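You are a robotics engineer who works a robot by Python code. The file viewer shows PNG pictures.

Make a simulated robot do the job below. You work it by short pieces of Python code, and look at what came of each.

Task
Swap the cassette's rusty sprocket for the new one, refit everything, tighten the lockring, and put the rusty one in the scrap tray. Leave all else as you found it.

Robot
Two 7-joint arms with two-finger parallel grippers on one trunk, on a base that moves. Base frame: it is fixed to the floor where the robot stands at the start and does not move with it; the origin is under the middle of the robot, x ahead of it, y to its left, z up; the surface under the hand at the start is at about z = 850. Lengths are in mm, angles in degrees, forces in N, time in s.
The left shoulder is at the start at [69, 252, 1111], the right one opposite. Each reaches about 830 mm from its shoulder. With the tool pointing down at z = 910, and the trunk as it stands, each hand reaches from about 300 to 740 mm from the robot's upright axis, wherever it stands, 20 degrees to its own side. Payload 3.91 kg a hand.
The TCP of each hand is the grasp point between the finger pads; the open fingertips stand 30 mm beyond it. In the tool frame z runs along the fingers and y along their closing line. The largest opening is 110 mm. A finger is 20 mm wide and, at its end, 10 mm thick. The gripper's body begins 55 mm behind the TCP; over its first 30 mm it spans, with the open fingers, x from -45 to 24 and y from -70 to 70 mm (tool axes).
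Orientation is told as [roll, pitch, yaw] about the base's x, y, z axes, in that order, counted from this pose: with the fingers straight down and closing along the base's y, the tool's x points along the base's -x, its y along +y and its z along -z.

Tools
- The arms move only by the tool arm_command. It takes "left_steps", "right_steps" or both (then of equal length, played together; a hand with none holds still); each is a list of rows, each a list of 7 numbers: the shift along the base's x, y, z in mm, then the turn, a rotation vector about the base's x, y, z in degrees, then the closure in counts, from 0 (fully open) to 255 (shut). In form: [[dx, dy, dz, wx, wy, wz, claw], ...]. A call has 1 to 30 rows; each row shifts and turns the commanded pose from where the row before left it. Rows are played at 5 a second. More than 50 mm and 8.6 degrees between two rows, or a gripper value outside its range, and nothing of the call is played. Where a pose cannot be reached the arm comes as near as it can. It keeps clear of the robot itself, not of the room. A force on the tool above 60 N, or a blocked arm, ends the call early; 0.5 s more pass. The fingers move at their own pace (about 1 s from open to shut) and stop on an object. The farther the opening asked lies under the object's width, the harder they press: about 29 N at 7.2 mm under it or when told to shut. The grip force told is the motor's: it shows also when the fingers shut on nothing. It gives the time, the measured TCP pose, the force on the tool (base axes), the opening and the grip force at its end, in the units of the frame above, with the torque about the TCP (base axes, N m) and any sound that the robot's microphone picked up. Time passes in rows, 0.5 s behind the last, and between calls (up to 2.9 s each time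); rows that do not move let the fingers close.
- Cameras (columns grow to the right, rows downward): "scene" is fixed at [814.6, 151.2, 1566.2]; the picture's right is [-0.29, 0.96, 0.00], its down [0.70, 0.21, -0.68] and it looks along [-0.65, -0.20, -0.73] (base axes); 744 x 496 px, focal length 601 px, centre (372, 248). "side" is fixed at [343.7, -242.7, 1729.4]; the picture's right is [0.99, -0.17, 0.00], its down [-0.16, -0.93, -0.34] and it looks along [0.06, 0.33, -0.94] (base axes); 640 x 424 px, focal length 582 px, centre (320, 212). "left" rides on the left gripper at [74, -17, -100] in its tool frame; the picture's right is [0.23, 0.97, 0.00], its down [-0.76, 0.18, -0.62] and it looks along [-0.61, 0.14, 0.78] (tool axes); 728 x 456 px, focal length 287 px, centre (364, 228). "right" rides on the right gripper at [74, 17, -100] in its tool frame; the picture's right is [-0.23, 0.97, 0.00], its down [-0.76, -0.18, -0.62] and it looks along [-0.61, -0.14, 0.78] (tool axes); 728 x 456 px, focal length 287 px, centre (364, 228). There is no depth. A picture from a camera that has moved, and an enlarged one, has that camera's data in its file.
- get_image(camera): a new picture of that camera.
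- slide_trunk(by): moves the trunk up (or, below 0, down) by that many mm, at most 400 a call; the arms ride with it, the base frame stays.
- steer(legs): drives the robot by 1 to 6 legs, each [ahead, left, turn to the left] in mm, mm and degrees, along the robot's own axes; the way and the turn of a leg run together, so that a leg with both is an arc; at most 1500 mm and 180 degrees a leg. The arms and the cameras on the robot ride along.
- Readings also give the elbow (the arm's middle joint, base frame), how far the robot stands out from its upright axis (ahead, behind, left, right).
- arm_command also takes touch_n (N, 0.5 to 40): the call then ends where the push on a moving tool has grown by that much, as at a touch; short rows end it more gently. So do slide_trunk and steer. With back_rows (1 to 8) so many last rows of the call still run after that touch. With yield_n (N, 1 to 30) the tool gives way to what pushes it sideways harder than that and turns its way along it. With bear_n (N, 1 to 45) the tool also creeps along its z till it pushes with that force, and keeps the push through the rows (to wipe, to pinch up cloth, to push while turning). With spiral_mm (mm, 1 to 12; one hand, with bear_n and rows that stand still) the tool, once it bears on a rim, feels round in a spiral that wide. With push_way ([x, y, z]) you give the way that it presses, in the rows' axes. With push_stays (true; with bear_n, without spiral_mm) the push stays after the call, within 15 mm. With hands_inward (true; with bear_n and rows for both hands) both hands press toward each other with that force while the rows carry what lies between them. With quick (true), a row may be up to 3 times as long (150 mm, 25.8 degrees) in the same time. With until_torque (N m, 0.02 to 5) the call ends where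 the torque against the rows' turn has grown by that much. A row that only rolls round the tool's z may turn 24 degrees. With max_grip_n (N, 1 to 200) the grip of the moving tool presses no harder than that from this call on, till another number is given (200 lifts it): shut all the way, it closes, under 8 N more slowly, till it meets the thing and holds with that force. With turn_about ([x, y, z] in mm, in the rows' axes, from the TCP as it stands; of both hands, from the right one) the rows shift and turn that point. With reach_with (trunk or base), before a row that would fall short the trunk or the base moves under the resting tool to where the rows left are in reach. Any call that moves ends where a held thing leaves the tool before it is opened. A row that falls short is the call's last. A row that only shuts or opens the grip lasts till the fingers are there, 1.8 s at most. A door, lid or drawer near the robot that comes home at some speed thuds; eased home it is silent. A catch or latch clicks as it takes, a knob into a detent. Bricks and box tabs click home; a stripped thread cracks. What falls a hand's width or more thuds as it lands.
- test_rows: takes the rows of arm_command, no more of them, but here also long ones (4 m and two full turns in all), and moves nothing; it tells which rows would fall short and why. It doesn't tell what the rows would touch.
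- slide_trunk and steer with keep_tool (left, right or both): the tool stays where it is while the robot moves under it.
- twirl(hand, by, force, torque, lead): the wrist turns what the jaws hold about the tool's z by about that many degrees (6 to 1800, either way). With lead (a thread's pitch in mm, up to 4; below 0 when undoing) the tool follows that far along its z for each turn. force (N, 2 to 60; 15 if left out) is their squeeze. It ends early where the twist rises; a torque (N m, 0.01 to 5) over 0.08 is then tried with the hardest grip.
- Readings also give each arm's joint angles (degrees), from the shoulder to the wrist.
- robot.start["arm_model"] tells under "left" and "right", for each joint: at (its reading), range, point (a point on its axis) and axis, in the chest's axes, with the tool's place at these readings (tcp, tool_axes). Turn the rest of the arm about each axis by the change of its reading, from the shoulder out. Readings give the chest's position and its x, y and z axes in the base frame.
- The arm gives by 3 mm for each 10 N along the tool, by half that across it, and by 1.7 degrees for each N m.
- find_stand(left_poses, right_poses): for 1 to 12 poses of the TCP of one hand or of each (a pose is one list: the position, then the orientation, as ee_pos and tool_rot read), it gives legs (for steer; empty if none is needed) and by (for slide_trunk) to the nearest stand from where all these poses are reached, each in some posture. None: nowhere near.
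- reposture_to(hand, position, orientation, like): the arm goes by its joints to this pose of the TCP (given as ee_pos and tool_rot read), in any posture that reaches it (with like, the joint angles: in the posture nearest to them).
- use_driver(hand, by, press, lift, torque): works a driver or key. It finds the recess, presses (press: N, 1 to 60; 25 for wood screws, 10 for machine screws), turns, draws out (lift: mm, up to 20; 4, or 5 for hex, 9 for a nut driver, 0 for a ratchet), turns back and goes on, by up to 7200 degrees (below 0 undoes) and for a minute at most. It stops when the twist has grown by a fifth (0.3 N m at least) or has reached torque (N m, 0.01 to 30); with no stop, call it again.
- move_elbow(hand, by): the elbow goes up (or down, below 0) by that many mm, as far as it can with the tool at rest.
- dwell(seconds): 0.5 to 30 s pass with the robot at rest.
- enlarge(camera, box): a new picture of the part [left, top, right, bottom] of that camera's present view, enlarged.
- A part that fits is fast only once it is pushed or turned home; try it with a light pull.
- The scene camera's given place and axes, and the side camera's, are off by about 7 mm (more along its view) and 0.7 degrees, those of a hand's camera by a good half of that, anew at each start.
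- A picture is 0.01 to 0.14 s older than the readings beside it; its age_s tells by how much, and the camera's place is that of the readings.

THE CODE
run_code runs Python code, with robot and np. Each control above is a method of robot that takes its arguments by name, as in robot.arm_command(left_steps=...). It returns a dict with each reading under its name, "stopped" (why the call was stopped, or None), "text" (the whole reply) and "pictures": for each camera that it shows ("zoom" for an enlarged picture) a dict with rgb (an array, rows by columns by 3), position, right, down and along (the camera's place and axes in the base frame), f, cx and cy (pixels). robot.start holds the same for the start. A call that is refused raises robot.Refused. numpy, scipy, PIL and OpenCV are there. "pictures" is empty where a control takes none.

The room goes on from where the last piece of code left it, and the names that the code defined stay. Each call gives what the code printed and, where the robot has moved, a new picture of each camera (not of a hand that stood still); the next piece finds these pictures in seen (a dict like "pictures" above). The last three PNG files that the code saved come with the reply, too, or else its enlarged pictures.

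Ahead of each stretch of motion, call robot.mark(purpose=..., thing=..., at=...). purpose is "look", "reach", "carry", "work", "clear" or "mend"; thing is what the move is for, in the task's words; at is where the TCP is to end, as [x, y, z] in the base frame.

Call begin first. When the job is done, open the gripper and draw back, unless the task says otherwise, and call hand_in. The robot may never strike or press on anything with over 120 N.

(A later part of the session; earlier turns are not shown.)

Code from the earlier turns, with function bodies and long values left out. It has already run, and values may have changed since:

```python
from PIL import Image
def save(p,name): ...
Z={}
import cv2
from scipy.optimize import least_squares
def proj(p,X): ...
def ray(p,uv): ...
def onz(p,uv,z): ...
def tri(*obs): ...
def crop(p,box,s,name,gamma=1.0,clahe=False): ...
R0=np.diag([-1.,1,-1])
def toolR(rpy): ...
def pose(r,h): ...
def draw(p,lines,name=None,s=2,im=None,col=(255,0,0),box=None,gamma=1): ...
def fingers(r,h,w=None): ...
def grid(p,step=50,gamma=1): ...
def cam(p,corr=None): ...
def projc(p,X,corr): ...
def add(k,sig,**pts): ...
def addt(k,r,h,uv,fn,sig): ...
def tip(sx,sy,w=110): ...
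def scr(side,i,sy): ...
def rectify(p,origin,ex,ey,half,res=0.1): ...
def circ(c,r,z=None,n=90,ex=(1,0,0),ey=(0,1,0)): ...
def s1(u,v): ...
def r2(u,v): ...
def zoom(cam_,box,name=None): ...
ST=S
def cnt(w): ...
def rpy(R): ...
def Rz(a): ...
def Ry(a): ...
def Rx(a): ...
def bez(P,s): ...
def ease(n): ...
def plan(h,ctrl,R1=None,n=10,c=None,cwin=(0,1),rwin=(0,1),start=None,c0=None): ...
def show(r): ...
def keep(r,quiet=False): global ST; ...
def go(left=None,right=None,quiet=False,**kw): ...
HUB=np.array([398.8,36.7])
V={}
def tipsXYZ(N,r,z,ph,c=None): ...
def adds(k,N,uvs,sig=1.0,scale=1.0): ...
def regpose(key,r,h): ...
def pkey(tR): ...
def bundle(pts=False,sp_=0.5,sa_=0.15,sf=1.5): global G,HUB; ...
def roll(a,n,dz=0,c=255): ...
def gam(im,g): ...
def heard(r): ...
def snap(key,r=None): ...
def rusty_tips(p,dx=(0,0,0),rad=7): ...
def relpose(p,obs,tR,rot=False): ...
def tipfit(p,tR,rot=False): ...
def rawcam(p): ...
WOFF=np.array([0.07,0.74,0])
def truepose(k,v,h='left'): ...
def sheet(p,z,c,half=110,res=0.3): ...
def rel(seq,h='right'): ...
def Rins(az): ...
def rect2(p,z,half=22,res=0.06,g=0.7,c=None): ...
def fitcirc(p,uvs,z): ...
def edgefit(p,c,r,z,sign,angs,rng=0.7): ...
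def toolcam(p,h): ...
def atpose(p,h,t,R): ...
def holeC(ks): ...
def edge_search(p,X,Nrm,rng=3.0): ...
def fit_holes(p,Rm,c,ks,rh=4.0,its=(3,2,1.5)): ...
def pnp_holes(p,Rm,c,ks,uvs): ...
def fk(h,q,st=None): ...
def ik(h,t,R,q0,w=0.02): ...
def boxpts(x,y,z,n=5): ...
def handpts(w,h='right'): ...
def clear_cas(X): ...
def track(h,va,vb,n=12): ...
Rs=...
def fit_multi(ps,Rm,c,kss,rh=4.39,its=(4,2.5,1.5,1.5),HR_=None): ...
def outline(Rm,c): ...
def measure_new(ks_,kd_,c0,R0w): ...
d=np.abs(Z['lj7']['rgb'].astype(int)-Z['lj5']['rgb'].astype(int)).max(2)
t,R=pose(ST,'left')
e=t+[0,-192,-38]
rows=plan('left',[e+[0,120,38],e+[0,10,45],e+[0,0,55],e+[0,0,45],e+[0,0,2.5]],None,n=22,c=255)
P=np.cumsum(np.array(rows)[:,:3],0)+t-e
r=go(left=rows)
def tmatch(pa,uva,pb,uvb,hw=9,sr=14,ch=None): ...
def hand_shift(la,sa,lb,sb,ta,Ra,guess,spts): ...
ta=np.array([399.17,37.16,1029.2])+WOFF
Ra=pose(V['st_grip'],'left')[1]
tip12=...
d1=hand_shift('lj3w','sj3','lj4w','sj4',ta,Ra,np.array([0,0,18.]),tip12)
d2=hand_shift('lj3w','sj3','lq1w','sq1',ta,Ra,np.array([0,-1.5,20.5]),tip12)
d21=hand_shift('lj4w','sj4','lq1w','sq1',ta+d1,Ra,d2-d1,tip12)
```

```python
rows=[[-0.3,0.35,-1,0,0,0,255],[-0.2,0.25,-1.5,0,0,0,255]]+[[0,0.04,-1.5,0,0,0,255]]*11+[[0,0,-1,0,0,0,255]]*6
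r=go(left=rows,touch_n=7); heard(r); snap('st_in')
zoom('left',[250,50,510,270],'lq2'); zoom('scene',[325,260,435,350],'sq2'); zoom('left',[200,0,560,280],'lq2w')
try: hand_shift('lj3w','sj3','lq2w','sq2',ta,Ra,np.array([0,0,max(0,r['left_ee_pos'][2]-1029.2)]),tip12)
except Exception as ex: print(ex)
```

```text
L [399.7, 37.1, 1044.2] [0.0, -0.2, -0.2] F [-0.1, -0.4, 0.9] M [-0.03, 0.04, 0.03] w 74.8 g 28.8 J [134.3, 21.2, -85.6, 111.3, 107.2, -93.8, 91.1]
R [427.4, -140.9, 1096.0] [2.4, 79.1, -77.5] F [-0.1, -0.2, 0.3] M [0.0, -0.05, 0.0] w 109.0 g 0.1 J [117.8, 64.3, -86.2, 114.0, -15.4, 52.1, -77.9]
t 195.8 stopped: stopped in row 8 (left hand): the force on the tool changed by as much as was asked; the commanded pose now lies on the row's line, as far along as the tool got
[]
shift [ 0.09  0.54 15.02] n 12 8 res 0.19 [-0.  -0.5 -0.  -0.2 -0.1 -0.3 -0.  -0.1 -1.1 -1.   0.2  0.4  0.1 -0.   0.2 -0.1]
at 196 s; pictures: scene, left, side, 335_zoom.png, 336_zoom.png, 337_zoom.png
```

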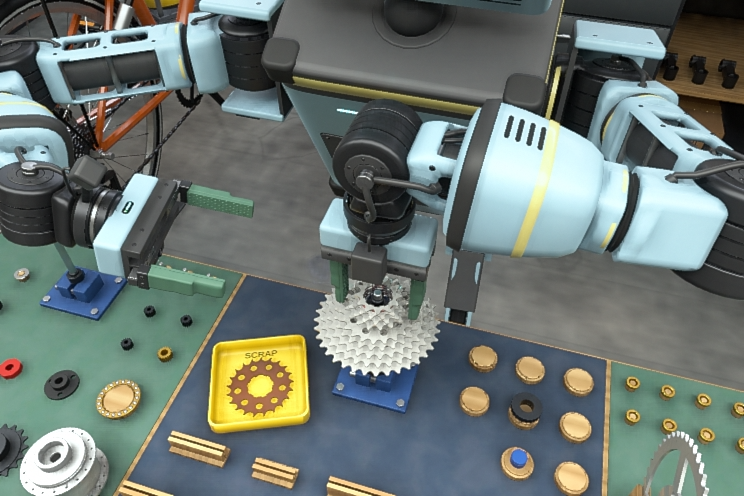

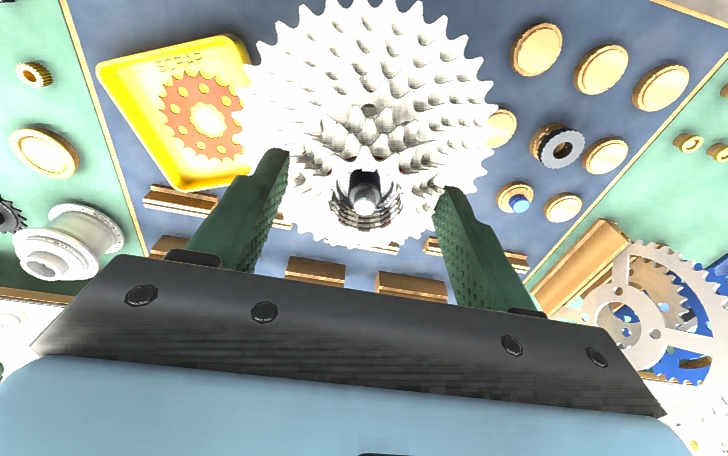

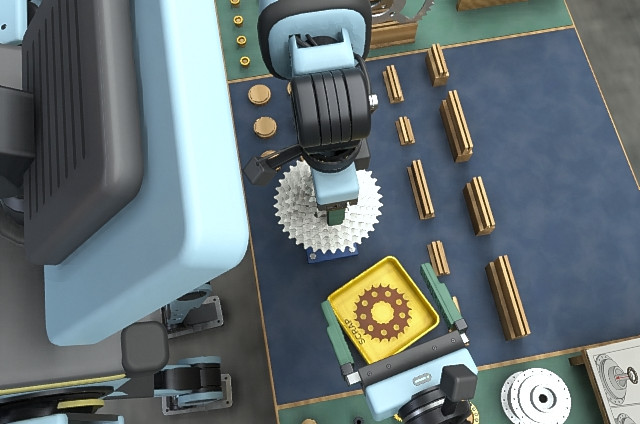

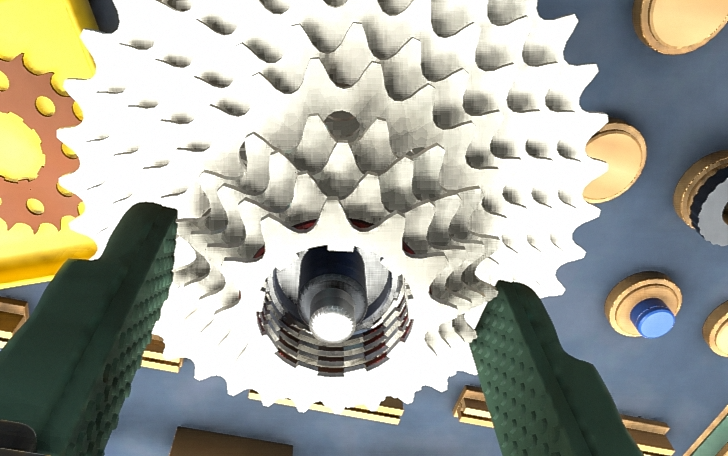

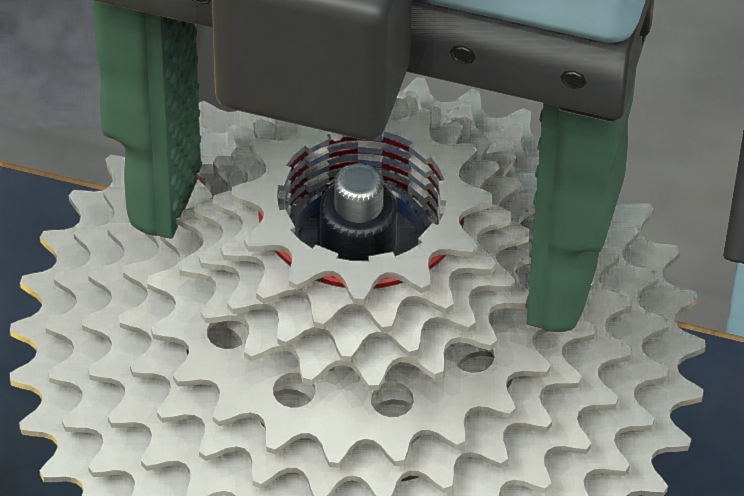

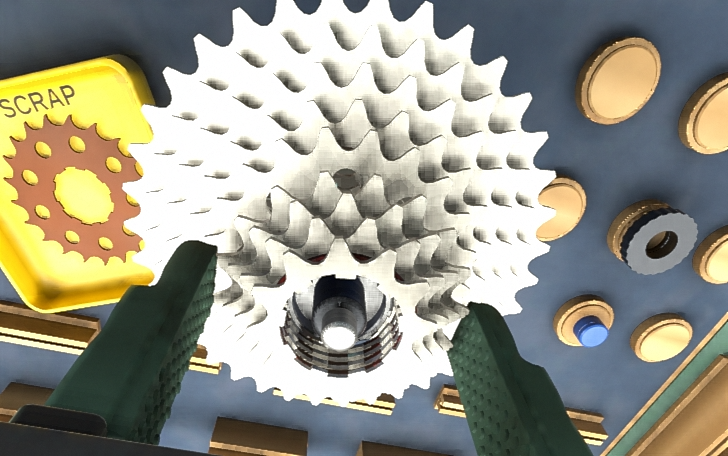

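```python
rows=[[-0.1,-0.6,0.3,0,0,0,255]]+[[0,0,-1,0,0,0,255]]*3+[[0,0,-1.5,0,0,0,255]]*7+[[0,0,-1,0,0,0,255]]*6
r=go(left=rows,touch_n=7); heard(r); snap('st_in2')
zoom('left',[250,50,510,270],'lq3'); zoom('scene',[325,260,435,350],'sq3'); zoom('left',[200,0,560,280],'lq3w')
try: hand_shift('lj3w','sj3','lq3w','sq3',ta,Ra,np.array([0,0,max(0,r['left_ee_pos'][2]-1029.2)]),tip12)
except Exception as ex: print(ex)
```

```text
L [398.6, 37.2, 1029.1] [0.0, -0.2, -0.2] F [0.1, -0.4, 1.3] M [-0.02, -0.02, -0.01] w 74.8 g 29.4 J [132.9, 21.2, -86.6, 112.1, 105.4, -92.8, 91.6]
R [427.4, -140.9, 1096.0] [2.4, 79.1, -77.5] F [0.9, -1.1, 0.0] M [-0.02, 0.0, 0.03] w 109.0 g 0.1 J [117.8, 64.3, -86.2, 114.0, -15.4, 52.1, -77.9]
t 199.7 stopped: stopped in row 17 (left hand): the force on the tool changed by as much as was asked; the commanded pose now lies on the row's line, as far along as the tool got
[]
shift [0.25 0.07 0.  ] n 12 5 res 0.1 [ 0.1  0.   0.1  0.2  0.2  0.  -0.1  0.1 -0.1  0. ]
at 200 s; pictures: scene, left, side, 344_zoom.png, 345_zoom.png, 346_zoom.png
```

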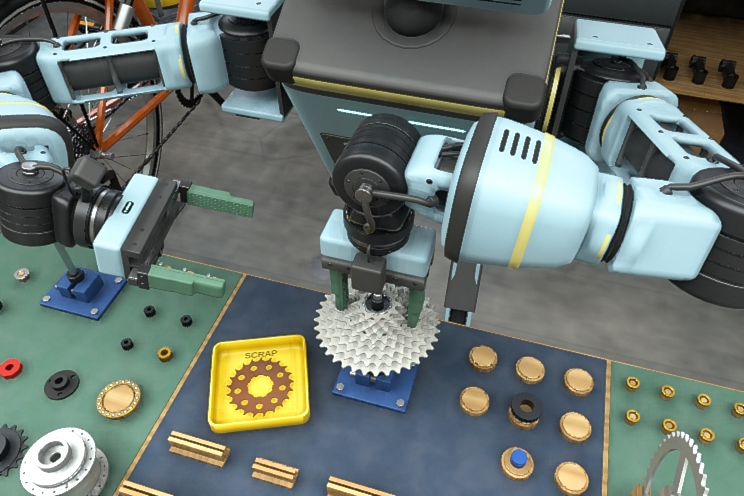

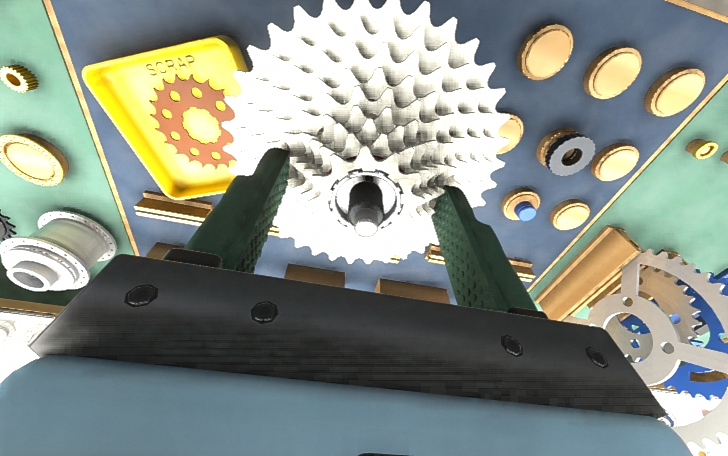

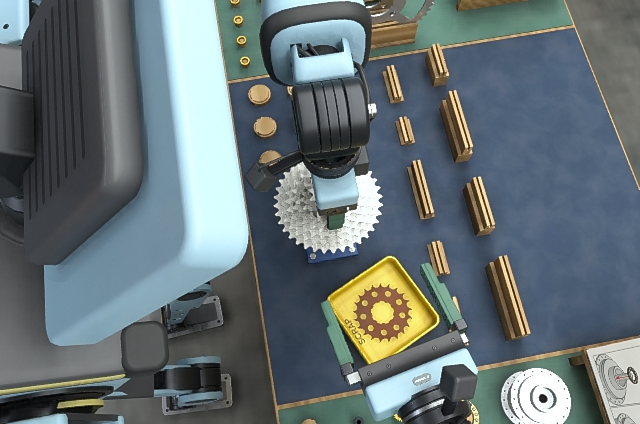

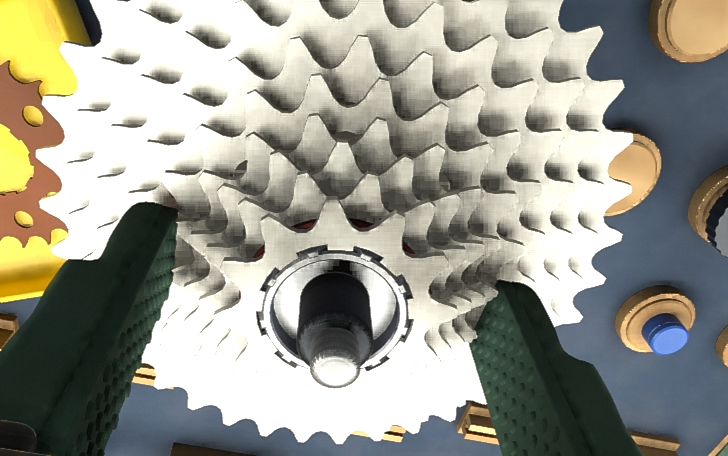

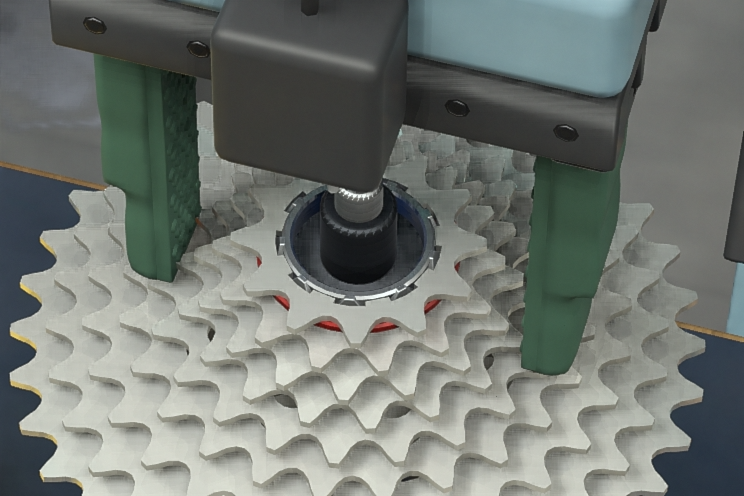

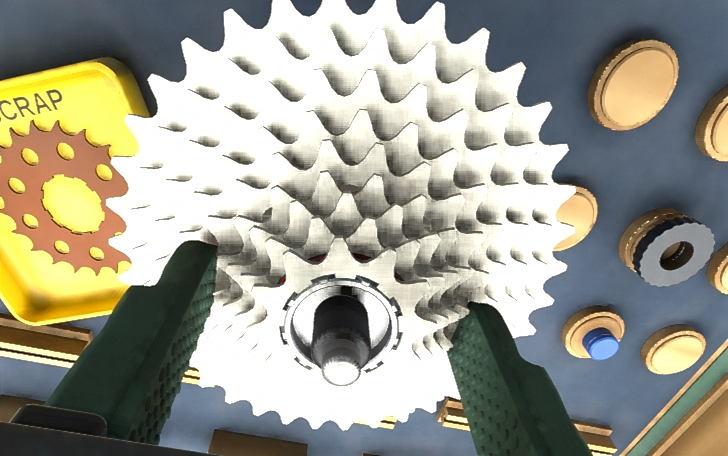

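```python
robot.mark(purpose='clear',thing='the four sprockets',at=[398.8,37.2,1075])
go(left=[[0,0,0.3,0,0,0,cnt(85)]],quiet=True)
RD=np.array([396.8,233.3,897.3])
robot.mark(purpose='reach',thing='lockring',at=RD.tolist())
t,R=pose(ST,'left')
rows=plan('left',[t+[0,0,150],(397,190,1150),(RD[0],RD[1],1080),RD+[0,0,18]],R0,n=18,c=cnt(50),cwin=(0.4,0.8))
P=np.cumsum(np.array(rows)[:,:3],0)+t
print([round(clear_cas(handpts(110*(1-q[6]/255),'left')@R0.T+p),1) for p,q in zip(P,rows)])
r=go(left=rows); snap('ring_pre')
zoom('left',[280,60,480,240],'lr1'); zoom('scene',[335,260,425,340],'sr1')
Image.fromarray(np.hstack([Z['si2']['rgb'],Z['sr1']['rgb']])).save('a.png'); save(Z['lr1'],'b.png')
```

```text
[np.float64(7.8), np.float64(17.1), np.float64(26.5), np.float64(32.3), np.float64(37.6), np.float64(52.1), np.float64(62.2), np.float64(72.1), np.float64(86.9), np.float64(75.6), np.float64(65.0), np.float64(66.7), np.float64(74.5), np.float64(61.0), np.float64(52.5), np.float64(50.5), np.float64(50.6), np.float64(50.6)]
L [397.9, 231.5, 913.8] [-0.1, 0.1, 0.0] F [0.3, 0.3, -0.4] M [0.0, 0.02, -0.01] w 49.9 g 0.1 J [118.9, 57.1, -93.0, 129.0, 88.7, -87.8, 72.0]
R [427.5, -140.9, 1096.0] [2.4, 79.1, -77.5] F [-0.5, 0.9, -0.2] M [0.0, -0.03, 0.01] w 109.0 g 0.0 J [117.6, 64.2, -86.3, 113.9, -15.4, 52.1, -78.1]
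t 204.4 stopped: None
at 204 s; pictures: scene, left, side, a.png, b.png
```

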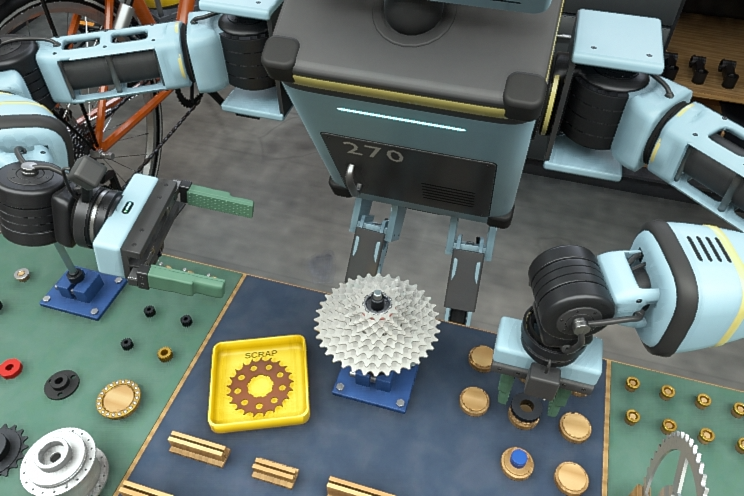

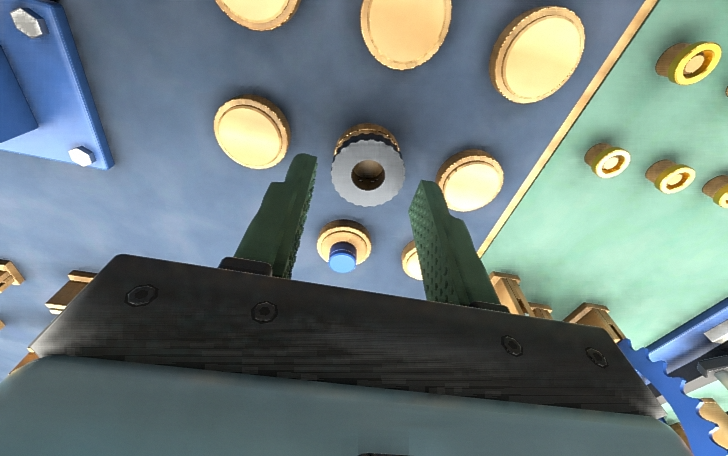

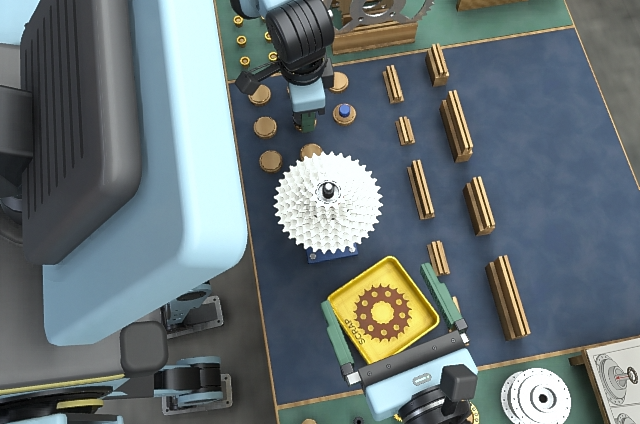

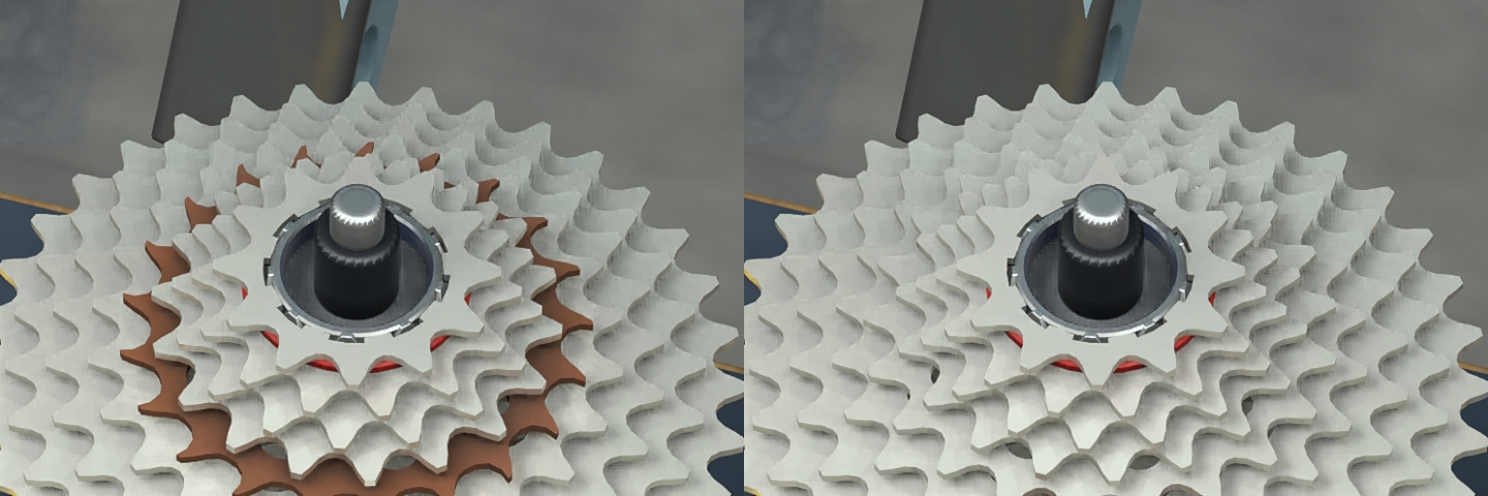

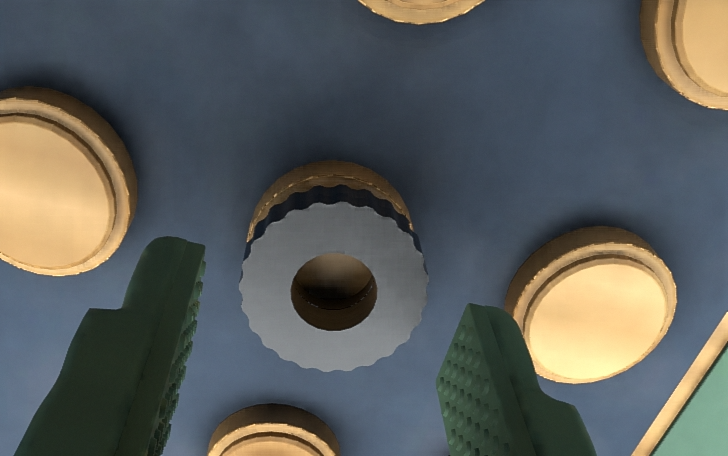

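```python
def ringfit(p,c,ro=19.05,ri=8.5,free_r=False,its=(6,3,2),skip=35,show_=None):
    a=np.radians(np.arange(0,360,1.5)); keepm=np.abs(np.abs(np.degrees(np.arctan2(np.sin(a),np.cos(a))))-90)>skip
    ph=None
    for rng in its:
        D=[]
        for r_,aa in((ro,a[keepm]),(ri,a[::2])):
            U=np.c_[np.cos(aa),np.sin(aa),0*aa]; T=np.c_[-np.sin(aa),np.cos(aa),0*aa]; X=c+r_*U
            tv=proj(p,X+0.1*T)-proj(p,X); n=np.c_[tv[:,1],-tv[:,0]]; n/=np.linalg.norm(n,axis=1)[:,None]
            q,ok=edge_search(p,X,n,rng+(1.5 if r_==ro else 0)); D.append((U[ok],q[ok],n[ok]))
        def f(x):
            cc=c+[x[0],x[1],0 if free_r else x[2]]; rr=(ro+x[2],ri+x[3]) if free_r else (ro,ri)
            return np.r_[np.concatenate([((proj(p,cc+r_*U)-q)*n).sum(1) for r_,(U,q,n) in zip(rr,D)]),0.01*x[3]]
        s=least_squares(f,np.zeros(4),loss='soft_l1',f_scale=1.0); c=c+[s.x[0],s.x[1],0 if free_r else s.x[2]]
        if free_r: ro+=s.x[2]; ri+=s.x[3]
    if show_: draw(p,[circ(c,ro),circ(c,ri)],show_,s=2,box=(200,140,470,400),gamma=0.7)
    return c,ro,ri,np.median(np.abs(s.fun))
REF=ringfit(toolcam(Z['lg1'],'left'),np.array([0,0,22.5]),free_r=True,show_='a.png'); print(REF)
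NOW=ringfit(toolcam(Z['lr1'],'left'),np.array([0.5,1,40.]),REF[1],REF[2],its=(8,5,3,2),skip=0,show_='b.png'); print(NOW)
for k in('lb1','lb3'):
    print(k,onz(toolcam(Z[k],'left'),(329,320),10))
```

```text
(array([-0.52,  0.37, 22.5 ]), np.float64(19.383433099164083), np.float64(8.970856619626407), np.float64(0.493733009993281))
(array([ 0.62,  1.36, 39.42]), np.float64(19.383433099164083), np.float64(8.970856619626407), np.float64(0.5257457749670317))
lb1 [ 1.12 -0.08 10.  ]
lb3 [ 1.12 -0.08 10.  ]
at 204 s; pictures: a.png, b.png
```

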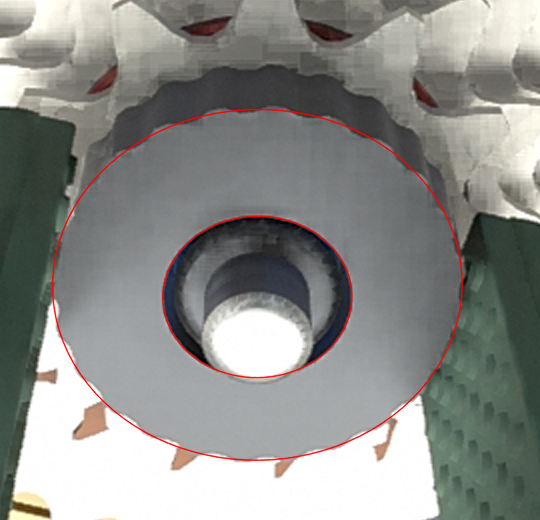

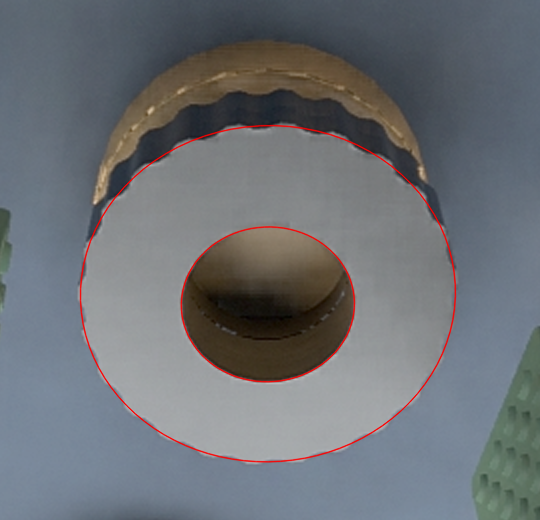

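```python
t,R=pose(ST,'left'); d=R@(NOW[0]-REF[0])+[0,0,0.3]
r=go(left=plan('left',[t+d],None,n=4,c=cnt(46))+[[0,0,0,0,0,0,255]]*2); heard(r)
zoom('left',[280,80,480,260],'lr2'); G2=ringfit(toolcam(Z['lr2'],'left'),REF[0].copy(),REF[1],REF[2]); print(G2)
robot.mark(purpose='carry',thing='lockring',at=[398.65,37.1,1050.5])
t,R=pose(ST,'left')
rows=plan('left',[t+[0,0,170],(398,200,1140),(398.65,37.1,1170),(398.65,37.1,1080)],Rz(62)@R0,n=19,c=255,rwin=(0.15,0.95))
P=np.cumsum(np.array(rows)[:,:3],0)+t; yw=np.cumsum(np.array(rows)[:,5])
print([round(clear_cas(np.vstack([handpts(38,'left'),boxpts((-19,19),(-19,19),(22,37))])@(Rz(y)@R0).T+p)) for p,y in zip(P,yw)])
if r['left_gripper_width']>36.5:
    r=go(left=rows); heard(r); snap('ring_over')
    zoom('left',[280,60,480,240],'lr3'); zoom('scene',[335,245,425,330],'sr3'); zoom('right',[340,90,420,170],'rr3')
```

```text
L [396.0, 234.5, 897.5] [-0.1, 0.1, 0.0] F [0.2, 1.4, 0.8] M [0.03, 0.01, -0.04] w 37.6 g 29.6 J [117.0, 57.4, -93.9, 129.0, 86.2, -86.5, 71.8]
R [427.5, -140.9, 1096.0] [2.4, 79.1, -77.5] F [0.2, -0.9, 0.7] M [0.0, -0.03, 0.01] w 109.0 g 0.0 J [117.6, 64.3, -86.3, 113.9, -15.4, 52.1, -78.1]
t 206.2 stopped: None
['left_mean force: [-0.36, 0.05, 0.14]', 'right_mean force: [0.15, -0.36, 0.19]']
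(array([-0.41,  0.36, 23.27]), np.float64(19.383433099164083), np.float64(8.970856619626407), np.float64(0.49688261469611095))
[52, 52, 52, 52, 59, 73, 76, 73, 79, 87, 91, 77, 63, 53, 43, 29, 17, 9, 6]
L [399.9, 37.2, 1080.8] [-0.1, 0.1, 61.9] F [-0.2, 0.4, 0.5] M [0.02, -0.02, 0.03] w 37.6 g 29.0 J [143.6, 20.9, -89.3, 108.0, 115.1, -91.7, 149.5]
R [427.5, -140.9, 1096.0] [2.4, 79.1, -77.5] F [0.2, -0.2, 0.0] M [0.02, -0.01, 0.02] w 109.0 g 0.0 J [118.2, 64.3, -86.0, 114.0, -15.4, 52.1, -77.6]
t 210.4 stopped: None
[]
at 210 s; pictures: scene, left, side, 364_zoom.png, 365_zoom.png, 366_zoom.png
```

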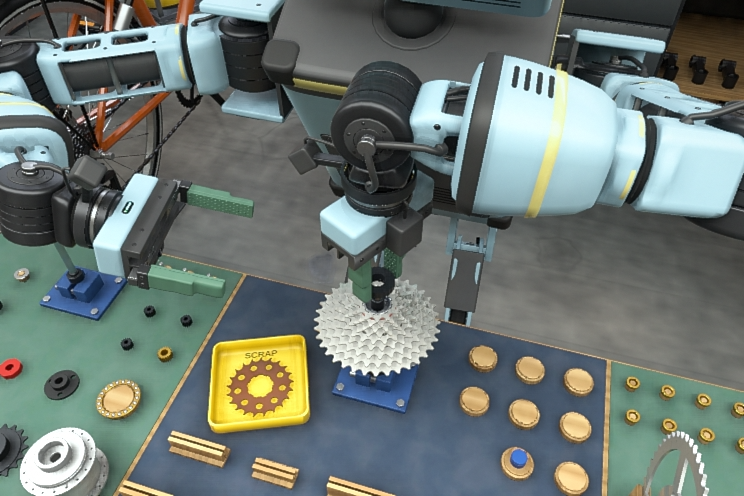

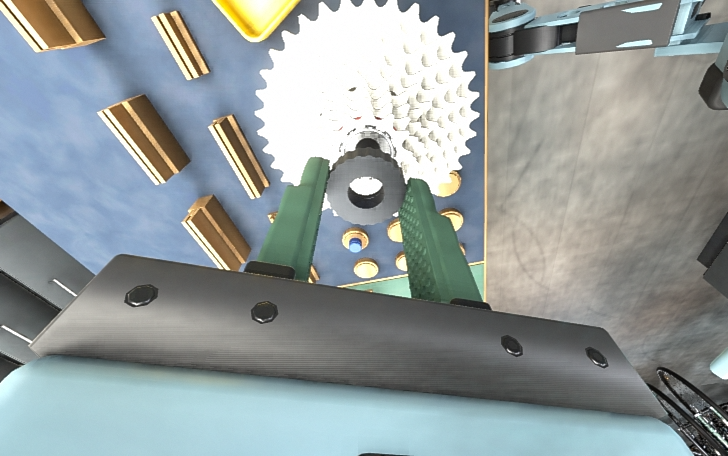

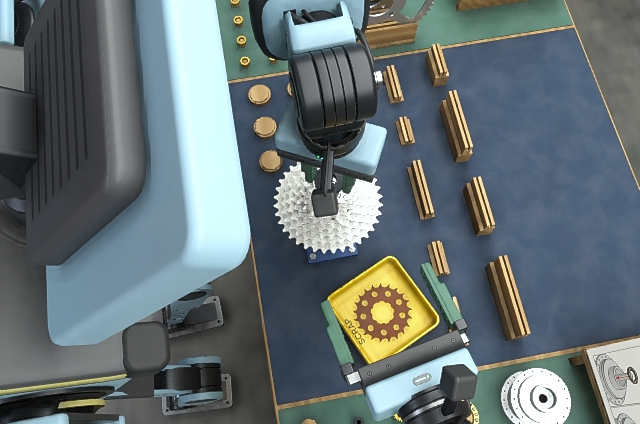

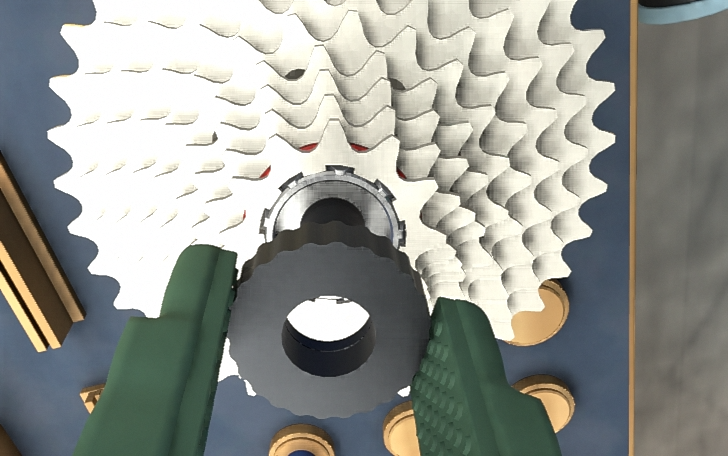

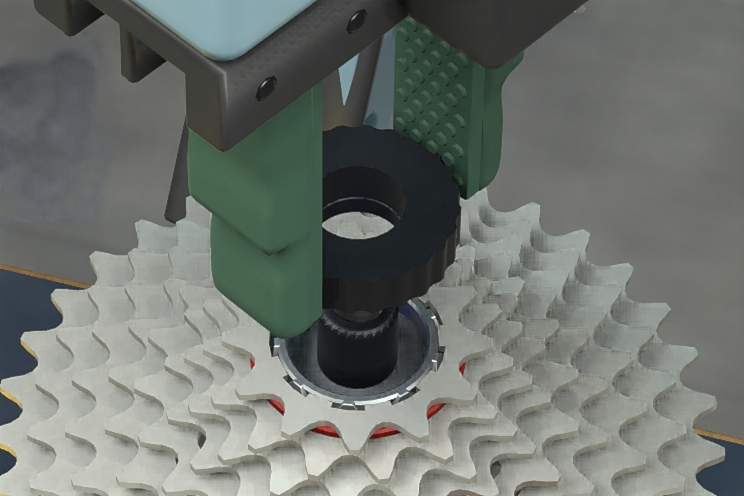

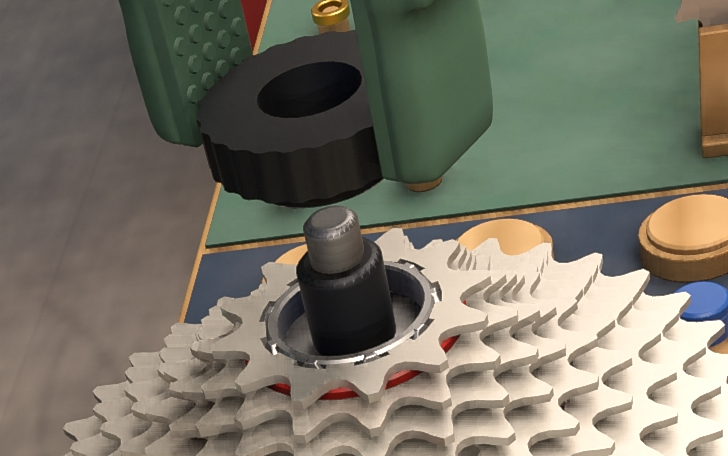

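```python
def pose36(key,quiet=False):
    t,R=pose(ST,'left'); t=t+WOFF; p=zoom('left',[200,0,560,280],key)
    k=10*round((rpy(R)[2]-rpy(Ra)[2])/10); Q=Rz(-k); H3=np.array([*HUB,0])
    ref=atpose(Z['lj4w'],'left',ta+d1,Ra); T=tipsXYZ(36,74.3,980.8,5)
    for it in range(3):
        cur=atpose(p,'left',t,R); ob=[]
        for X in T:
            ua=proj(ref,Q@(X-H3)+H3)[0]; ub=proj(cur,X)[0]
            if not(15<ua[0]<710 and 12<ua[1]<235 and 10<ub[1]<235): continue
            u,sc=tmatch(ref,ua,p,ub,hw=6,sr=7 if it==0 else 3,ch=2)
            if sc>0.9: ob.append((X,u))
        s=least_squares(lambda d:np.r_[np.concatenate([proj(atpose(p,'left',t+d,R),X)[0]-u for X,u in ob]),0.0*d[2]],np.zeros(3),loss='soft_l1',f_scale=0.4); t=t+s.x
    if not quiet: print('true TCP',t,'reading+off',pose(ST,'left')[0]+WOFF,'n',len(ob),np.median(np.abs(s.fun)).round(2))
    return t,R
t,R=pose36('lr3w')
G3=ringfit(toolcam(Z['lr3'],'left'),G2[0].copy(),REF[1],REF[2]); print(G3[0])
print('ring centre - hub',(t+R@G3[0])[:2]-HUB,'top z',(t+R@G3[0])[2])
# the same sum for the ring while it was on its thread
tt,e,n,_=truepose('lg1','ring_grip2'); Rg=pose(V['ring_grip2'],'left')[1]; print('on thread',(tt+WOFF+Rg@REF[0])-[*HUB,0])
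```

```text
true TCP [ 399.69   38.12 1081.68] reading+off [ 399.97   37.94 1080.8 ] n 12 0.16
[-0.3   0.33 23.08]
ring centre - hub [0.83 0.74] top z 1058.6015381667125
on thread [   0.3     0.19 1025.89]
at 210 s; pictures: 368_zoom.png
```

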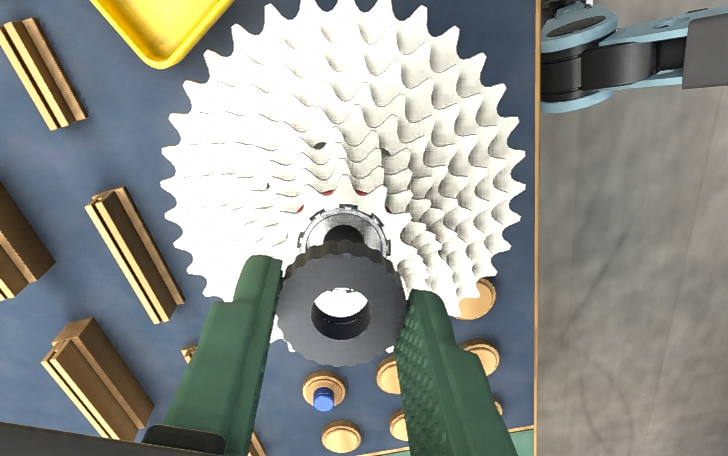

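```python
rows=[[-0.4,-0.25,-3,0,0,0,255],[-0.3,-0.2,-5,0,0,0,255]]+[[0,0,-d,0,0,0,255] for d in(5,5,4,3,2,1.5,1,1,1,1,1,1)]
r=go(left=rows,touch_n=3); heard(r); snap('ring_touch')
t,R=pose36('lr4w'); print('ring',t+R@G3[0]-[*HUB,0])
zoom('scene',[335,245,425,330],'sr4'); zoom('right',[340,100,420,180],'rr4')
```

```text
L [399.3, 37.0, 1051.4] [0.0, 0.1, 61.9] F [0.5, -0.5, 0.6] M [0.02, 0.02, -0.01] w 37.6 g 28.6 J [141.5, 21.1, -92.0, 110.6, 112.3, -88.5, 150.6]
R [427.5, -140.9, 1096.0] [2.4, 79.1, -77.5] F [1.0, -0.7, 0.2] M [-0.03, -0.02, -0.02] w 109.0 g 0.0 J [117.9, 64.3, -86.1, 114.0, -15.4, 52.1, -77.8]
t 213.1 stopped: stopped in row 11 (left hand): the force on the tool changed by as much as was asked; the commanded pose now lies on the row's line, as far along as the tool got
[]
true TCP [ 398.56   38.12 1051.8 ] reading+off [ 399.37   37.74 1051.4 ] n 13 0.23
ring [  -0.34    0.76 1028.72]
at 213 s; pictures: scene, left, side, 374_zoom.png, 375_zoom.png, 376_zoom.png
```

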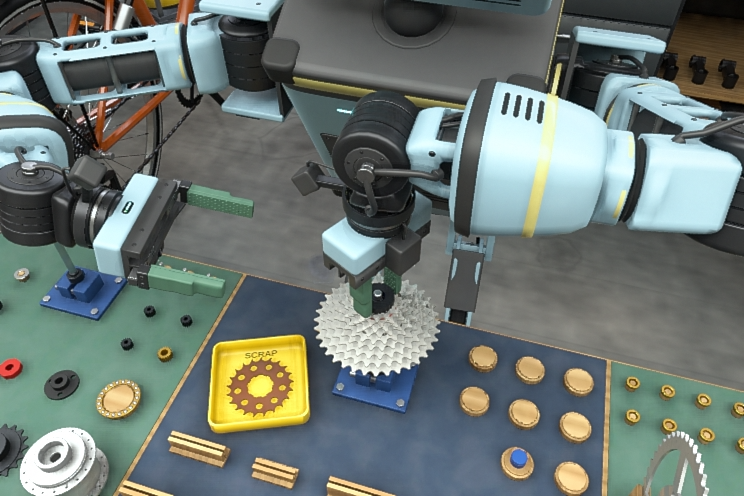

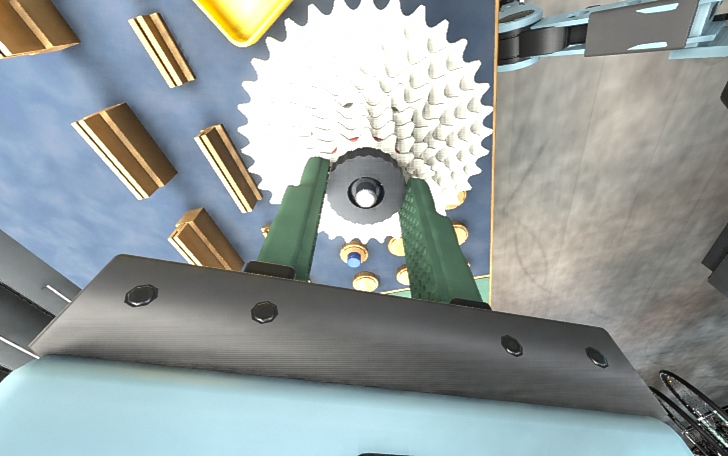

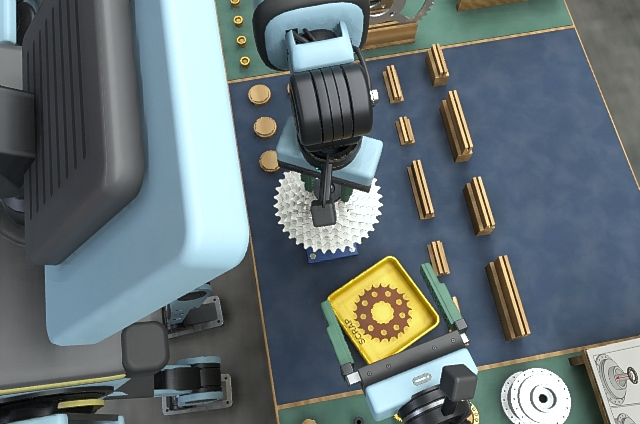

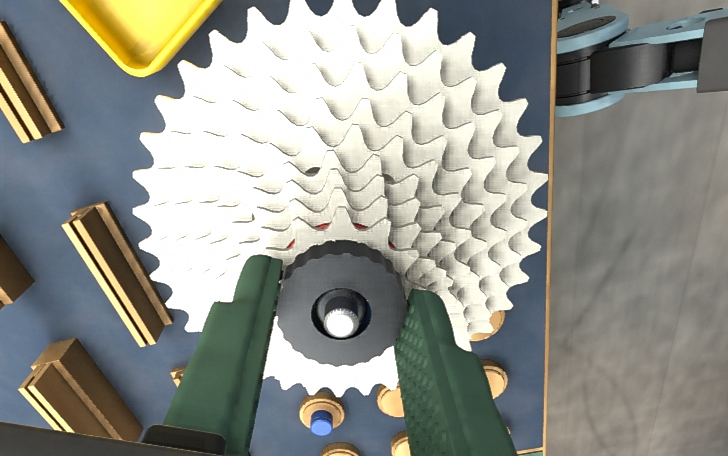

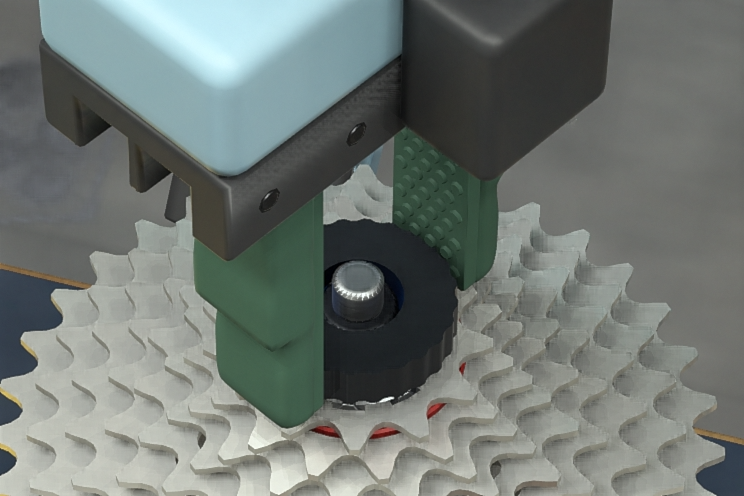

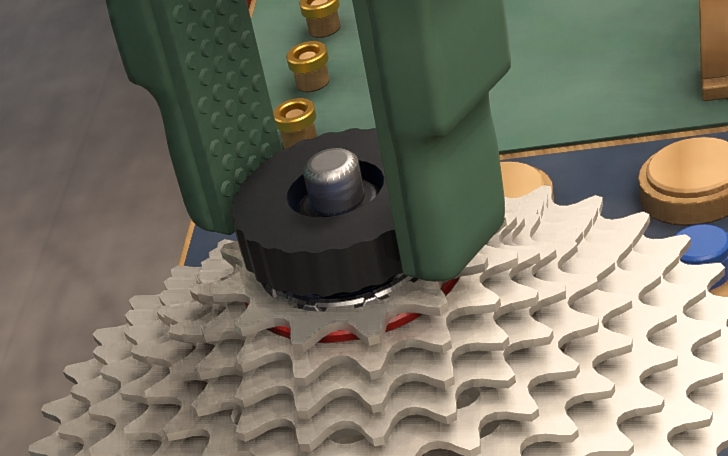

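```python
robot.mark(purpose='work',thing='lockring',at=[398.65,37.1,1047.3])
rows=[[0.3,-0.4,-1.2,0,0,0,255]]+roll(-290,18,-0.85)+[[0,0,0,0,0,0,255]]*2
print(robot.test_rows(left_steps=rows)['text'],np.abs(np.array(rows)[:,5]).max())
r=go(left=rows,until_torque=0.25); heard(r); print(r['left_elbow']); snap('ring_s1')
t,R=pose36('lr5w'); print('ring',t+R@G3[0]-[*HUB,0])
zoom('scene',[335,245,425,330],'sr5'); zoom('right',[340,100,420,180],'rr5')
```

```text
every row is in reach 22.005
L [399.5, 36.9, 1050.6] [0.0, -0.2, 132.2] F [-1.1, 2.7, 1.6] M [0.01, 0.05, 0.06] w 37.6 g 29.2 J [129.5, 20.2, -79.1, 110.6, 104.9, -99.9, -135.0]
R [427.2, -140.5, 1096.2] [2.3, 79.0, -77.4] F [0.0, 1.0, 0.9] M [0.03, 0.01, 0.01] w 109.0 g 0.0 J [117.9, 64.3, -86.1, 114.0, -15.4, 52.1, -77.8]
t 217.3 stopped: None
['left_mean force: [-1.11, 2.99, 2.31]', 'right_mean force: [-0.07, 0.32, 0.13]']
[383.1, 340.9, 1179.2]
true TCP [ 398.52   37.6  1051.09] reading+off [ 399.57   37.64 1050.6 ] n 12 0.16
ring [  -0.71   -0.09 1028.01]
at 217 s; pictures: scene, left, side, 384_zoom.png, 385_zoom.png, 386_zoom.png
```

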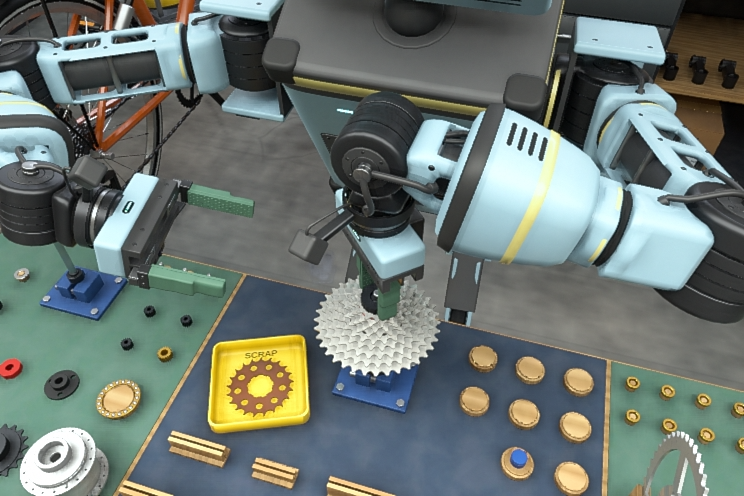

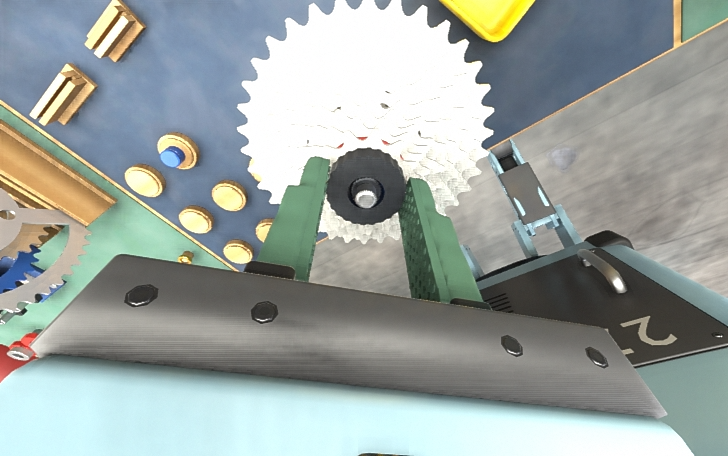

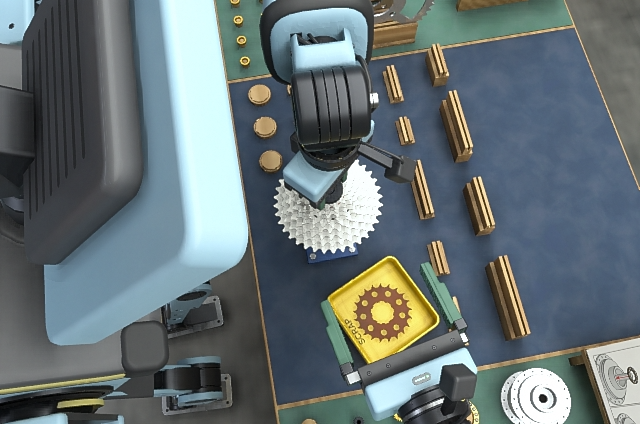

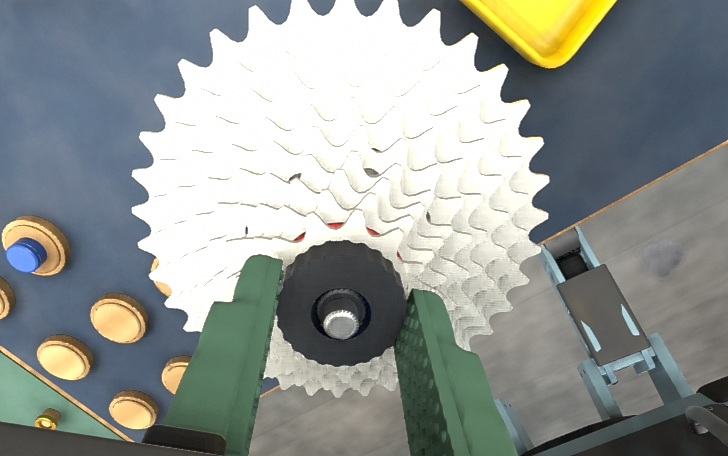

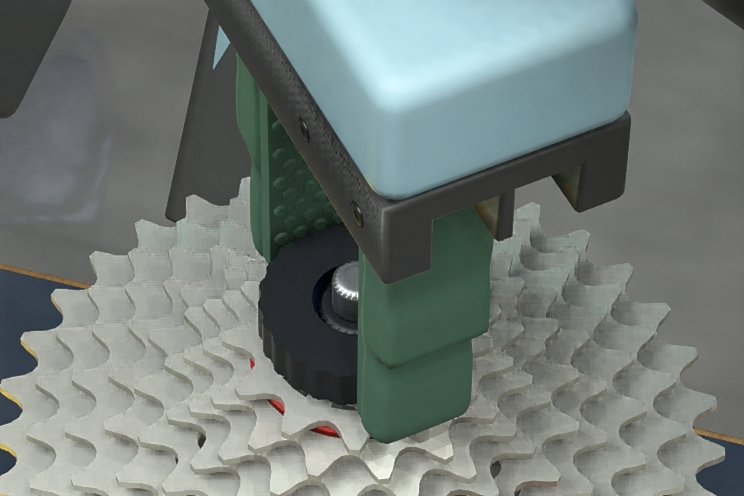

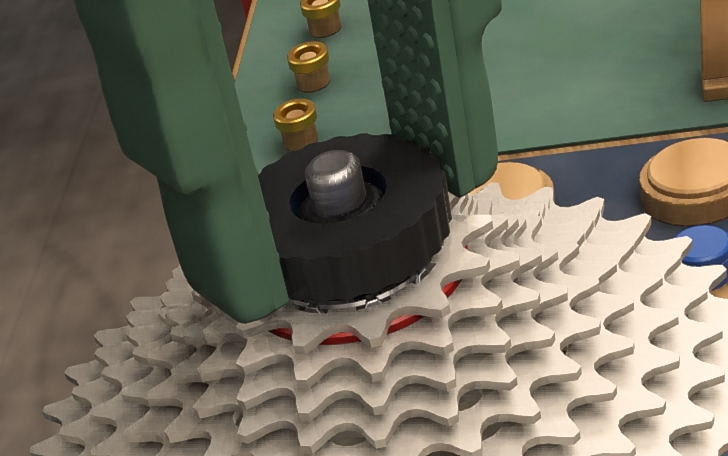

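```python
def stroke(first=(0,0,0),a=290,dz=-0.82):
    back=[[first[0],first[1],first[2],0,0,0,cnt(47)]]+[[0,0,0,0,0,0,cnt(47)]]*0+roll(a,17,0,cnt(47))+[[0,0,0,0,0,0,255]]
    back[0]=[0,0,0,0,0,0,cnt(47)]; back[1][:3]=list(first)
    r=go(left=back,quiet=True)
    if r['stopped'] or r['left_gripper_width']>39.5 or r['left_gripper_width']<36: show(r); return r
    r=go(left=roll(-a,18,dz)+[[0,0,0,0,0,0,255]]*0,until_torque=0.2,quiet=True)
    print(r['left_ee_pos'],r['left_tool_rot'],r['left_ft_force'],r['left_moment'],r['left_gripper_width'],r['stopped']); heard(r)
    return r
print(np.abs(np.array(roll(290,17))[:,5]).max())
for i in range(3):
    r=stroke(first=(-0.1,0.3,0.5) if i==0 else (0,0,0))
    t,R=pose36('lr6w',quiet=True); g=ringfit(toolcam(zoom('left',[280,80,480,260]),'left'),G3[0].copy(),REF[1],REF[2])[0]; print('ring',t+R@g-[*HUB,0],'in hand',g)
    if r['stopped']: break
zoom('scene',[335,245,425,330],'sr6'); zoom('right',[340,100,420,180],'rr6')
```

```text
23.363
[398.9, 35.5, 1049.7] [0.0, 0.2, 131.9] [2.2, -0.5, -0.7] [-0.01, -0.05, 0.03] 37.5 None
[]
ring [   4.02   -3.2  1034.03] in hand [ 3.85 -0.94 15.06]
[399.1, 36.5, 1046.5] [0.0, 0.2, 131.9] [3.2, -0.2, 0.3] [0.03, 0.01, 0.03] 37.5 None
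[]
ring [  -0.86    0.04 1026.2 ] in hand [-1.04  0.34 21.65]
[399.1, 35.7, 1047.9] [-0.1, 0.3, 131.8] [2.6, 0.8, 0.7] [-0.04, -0.02, 0.03] 37.6 None
[]
ring [   3.06   -2.68 1031.16] in hand [ 2.95 -0.69 16.45]
at 245 s; pictures: scene, left, side, 399_zoom.png, 400_zoom.png, 401_zoom.png
```

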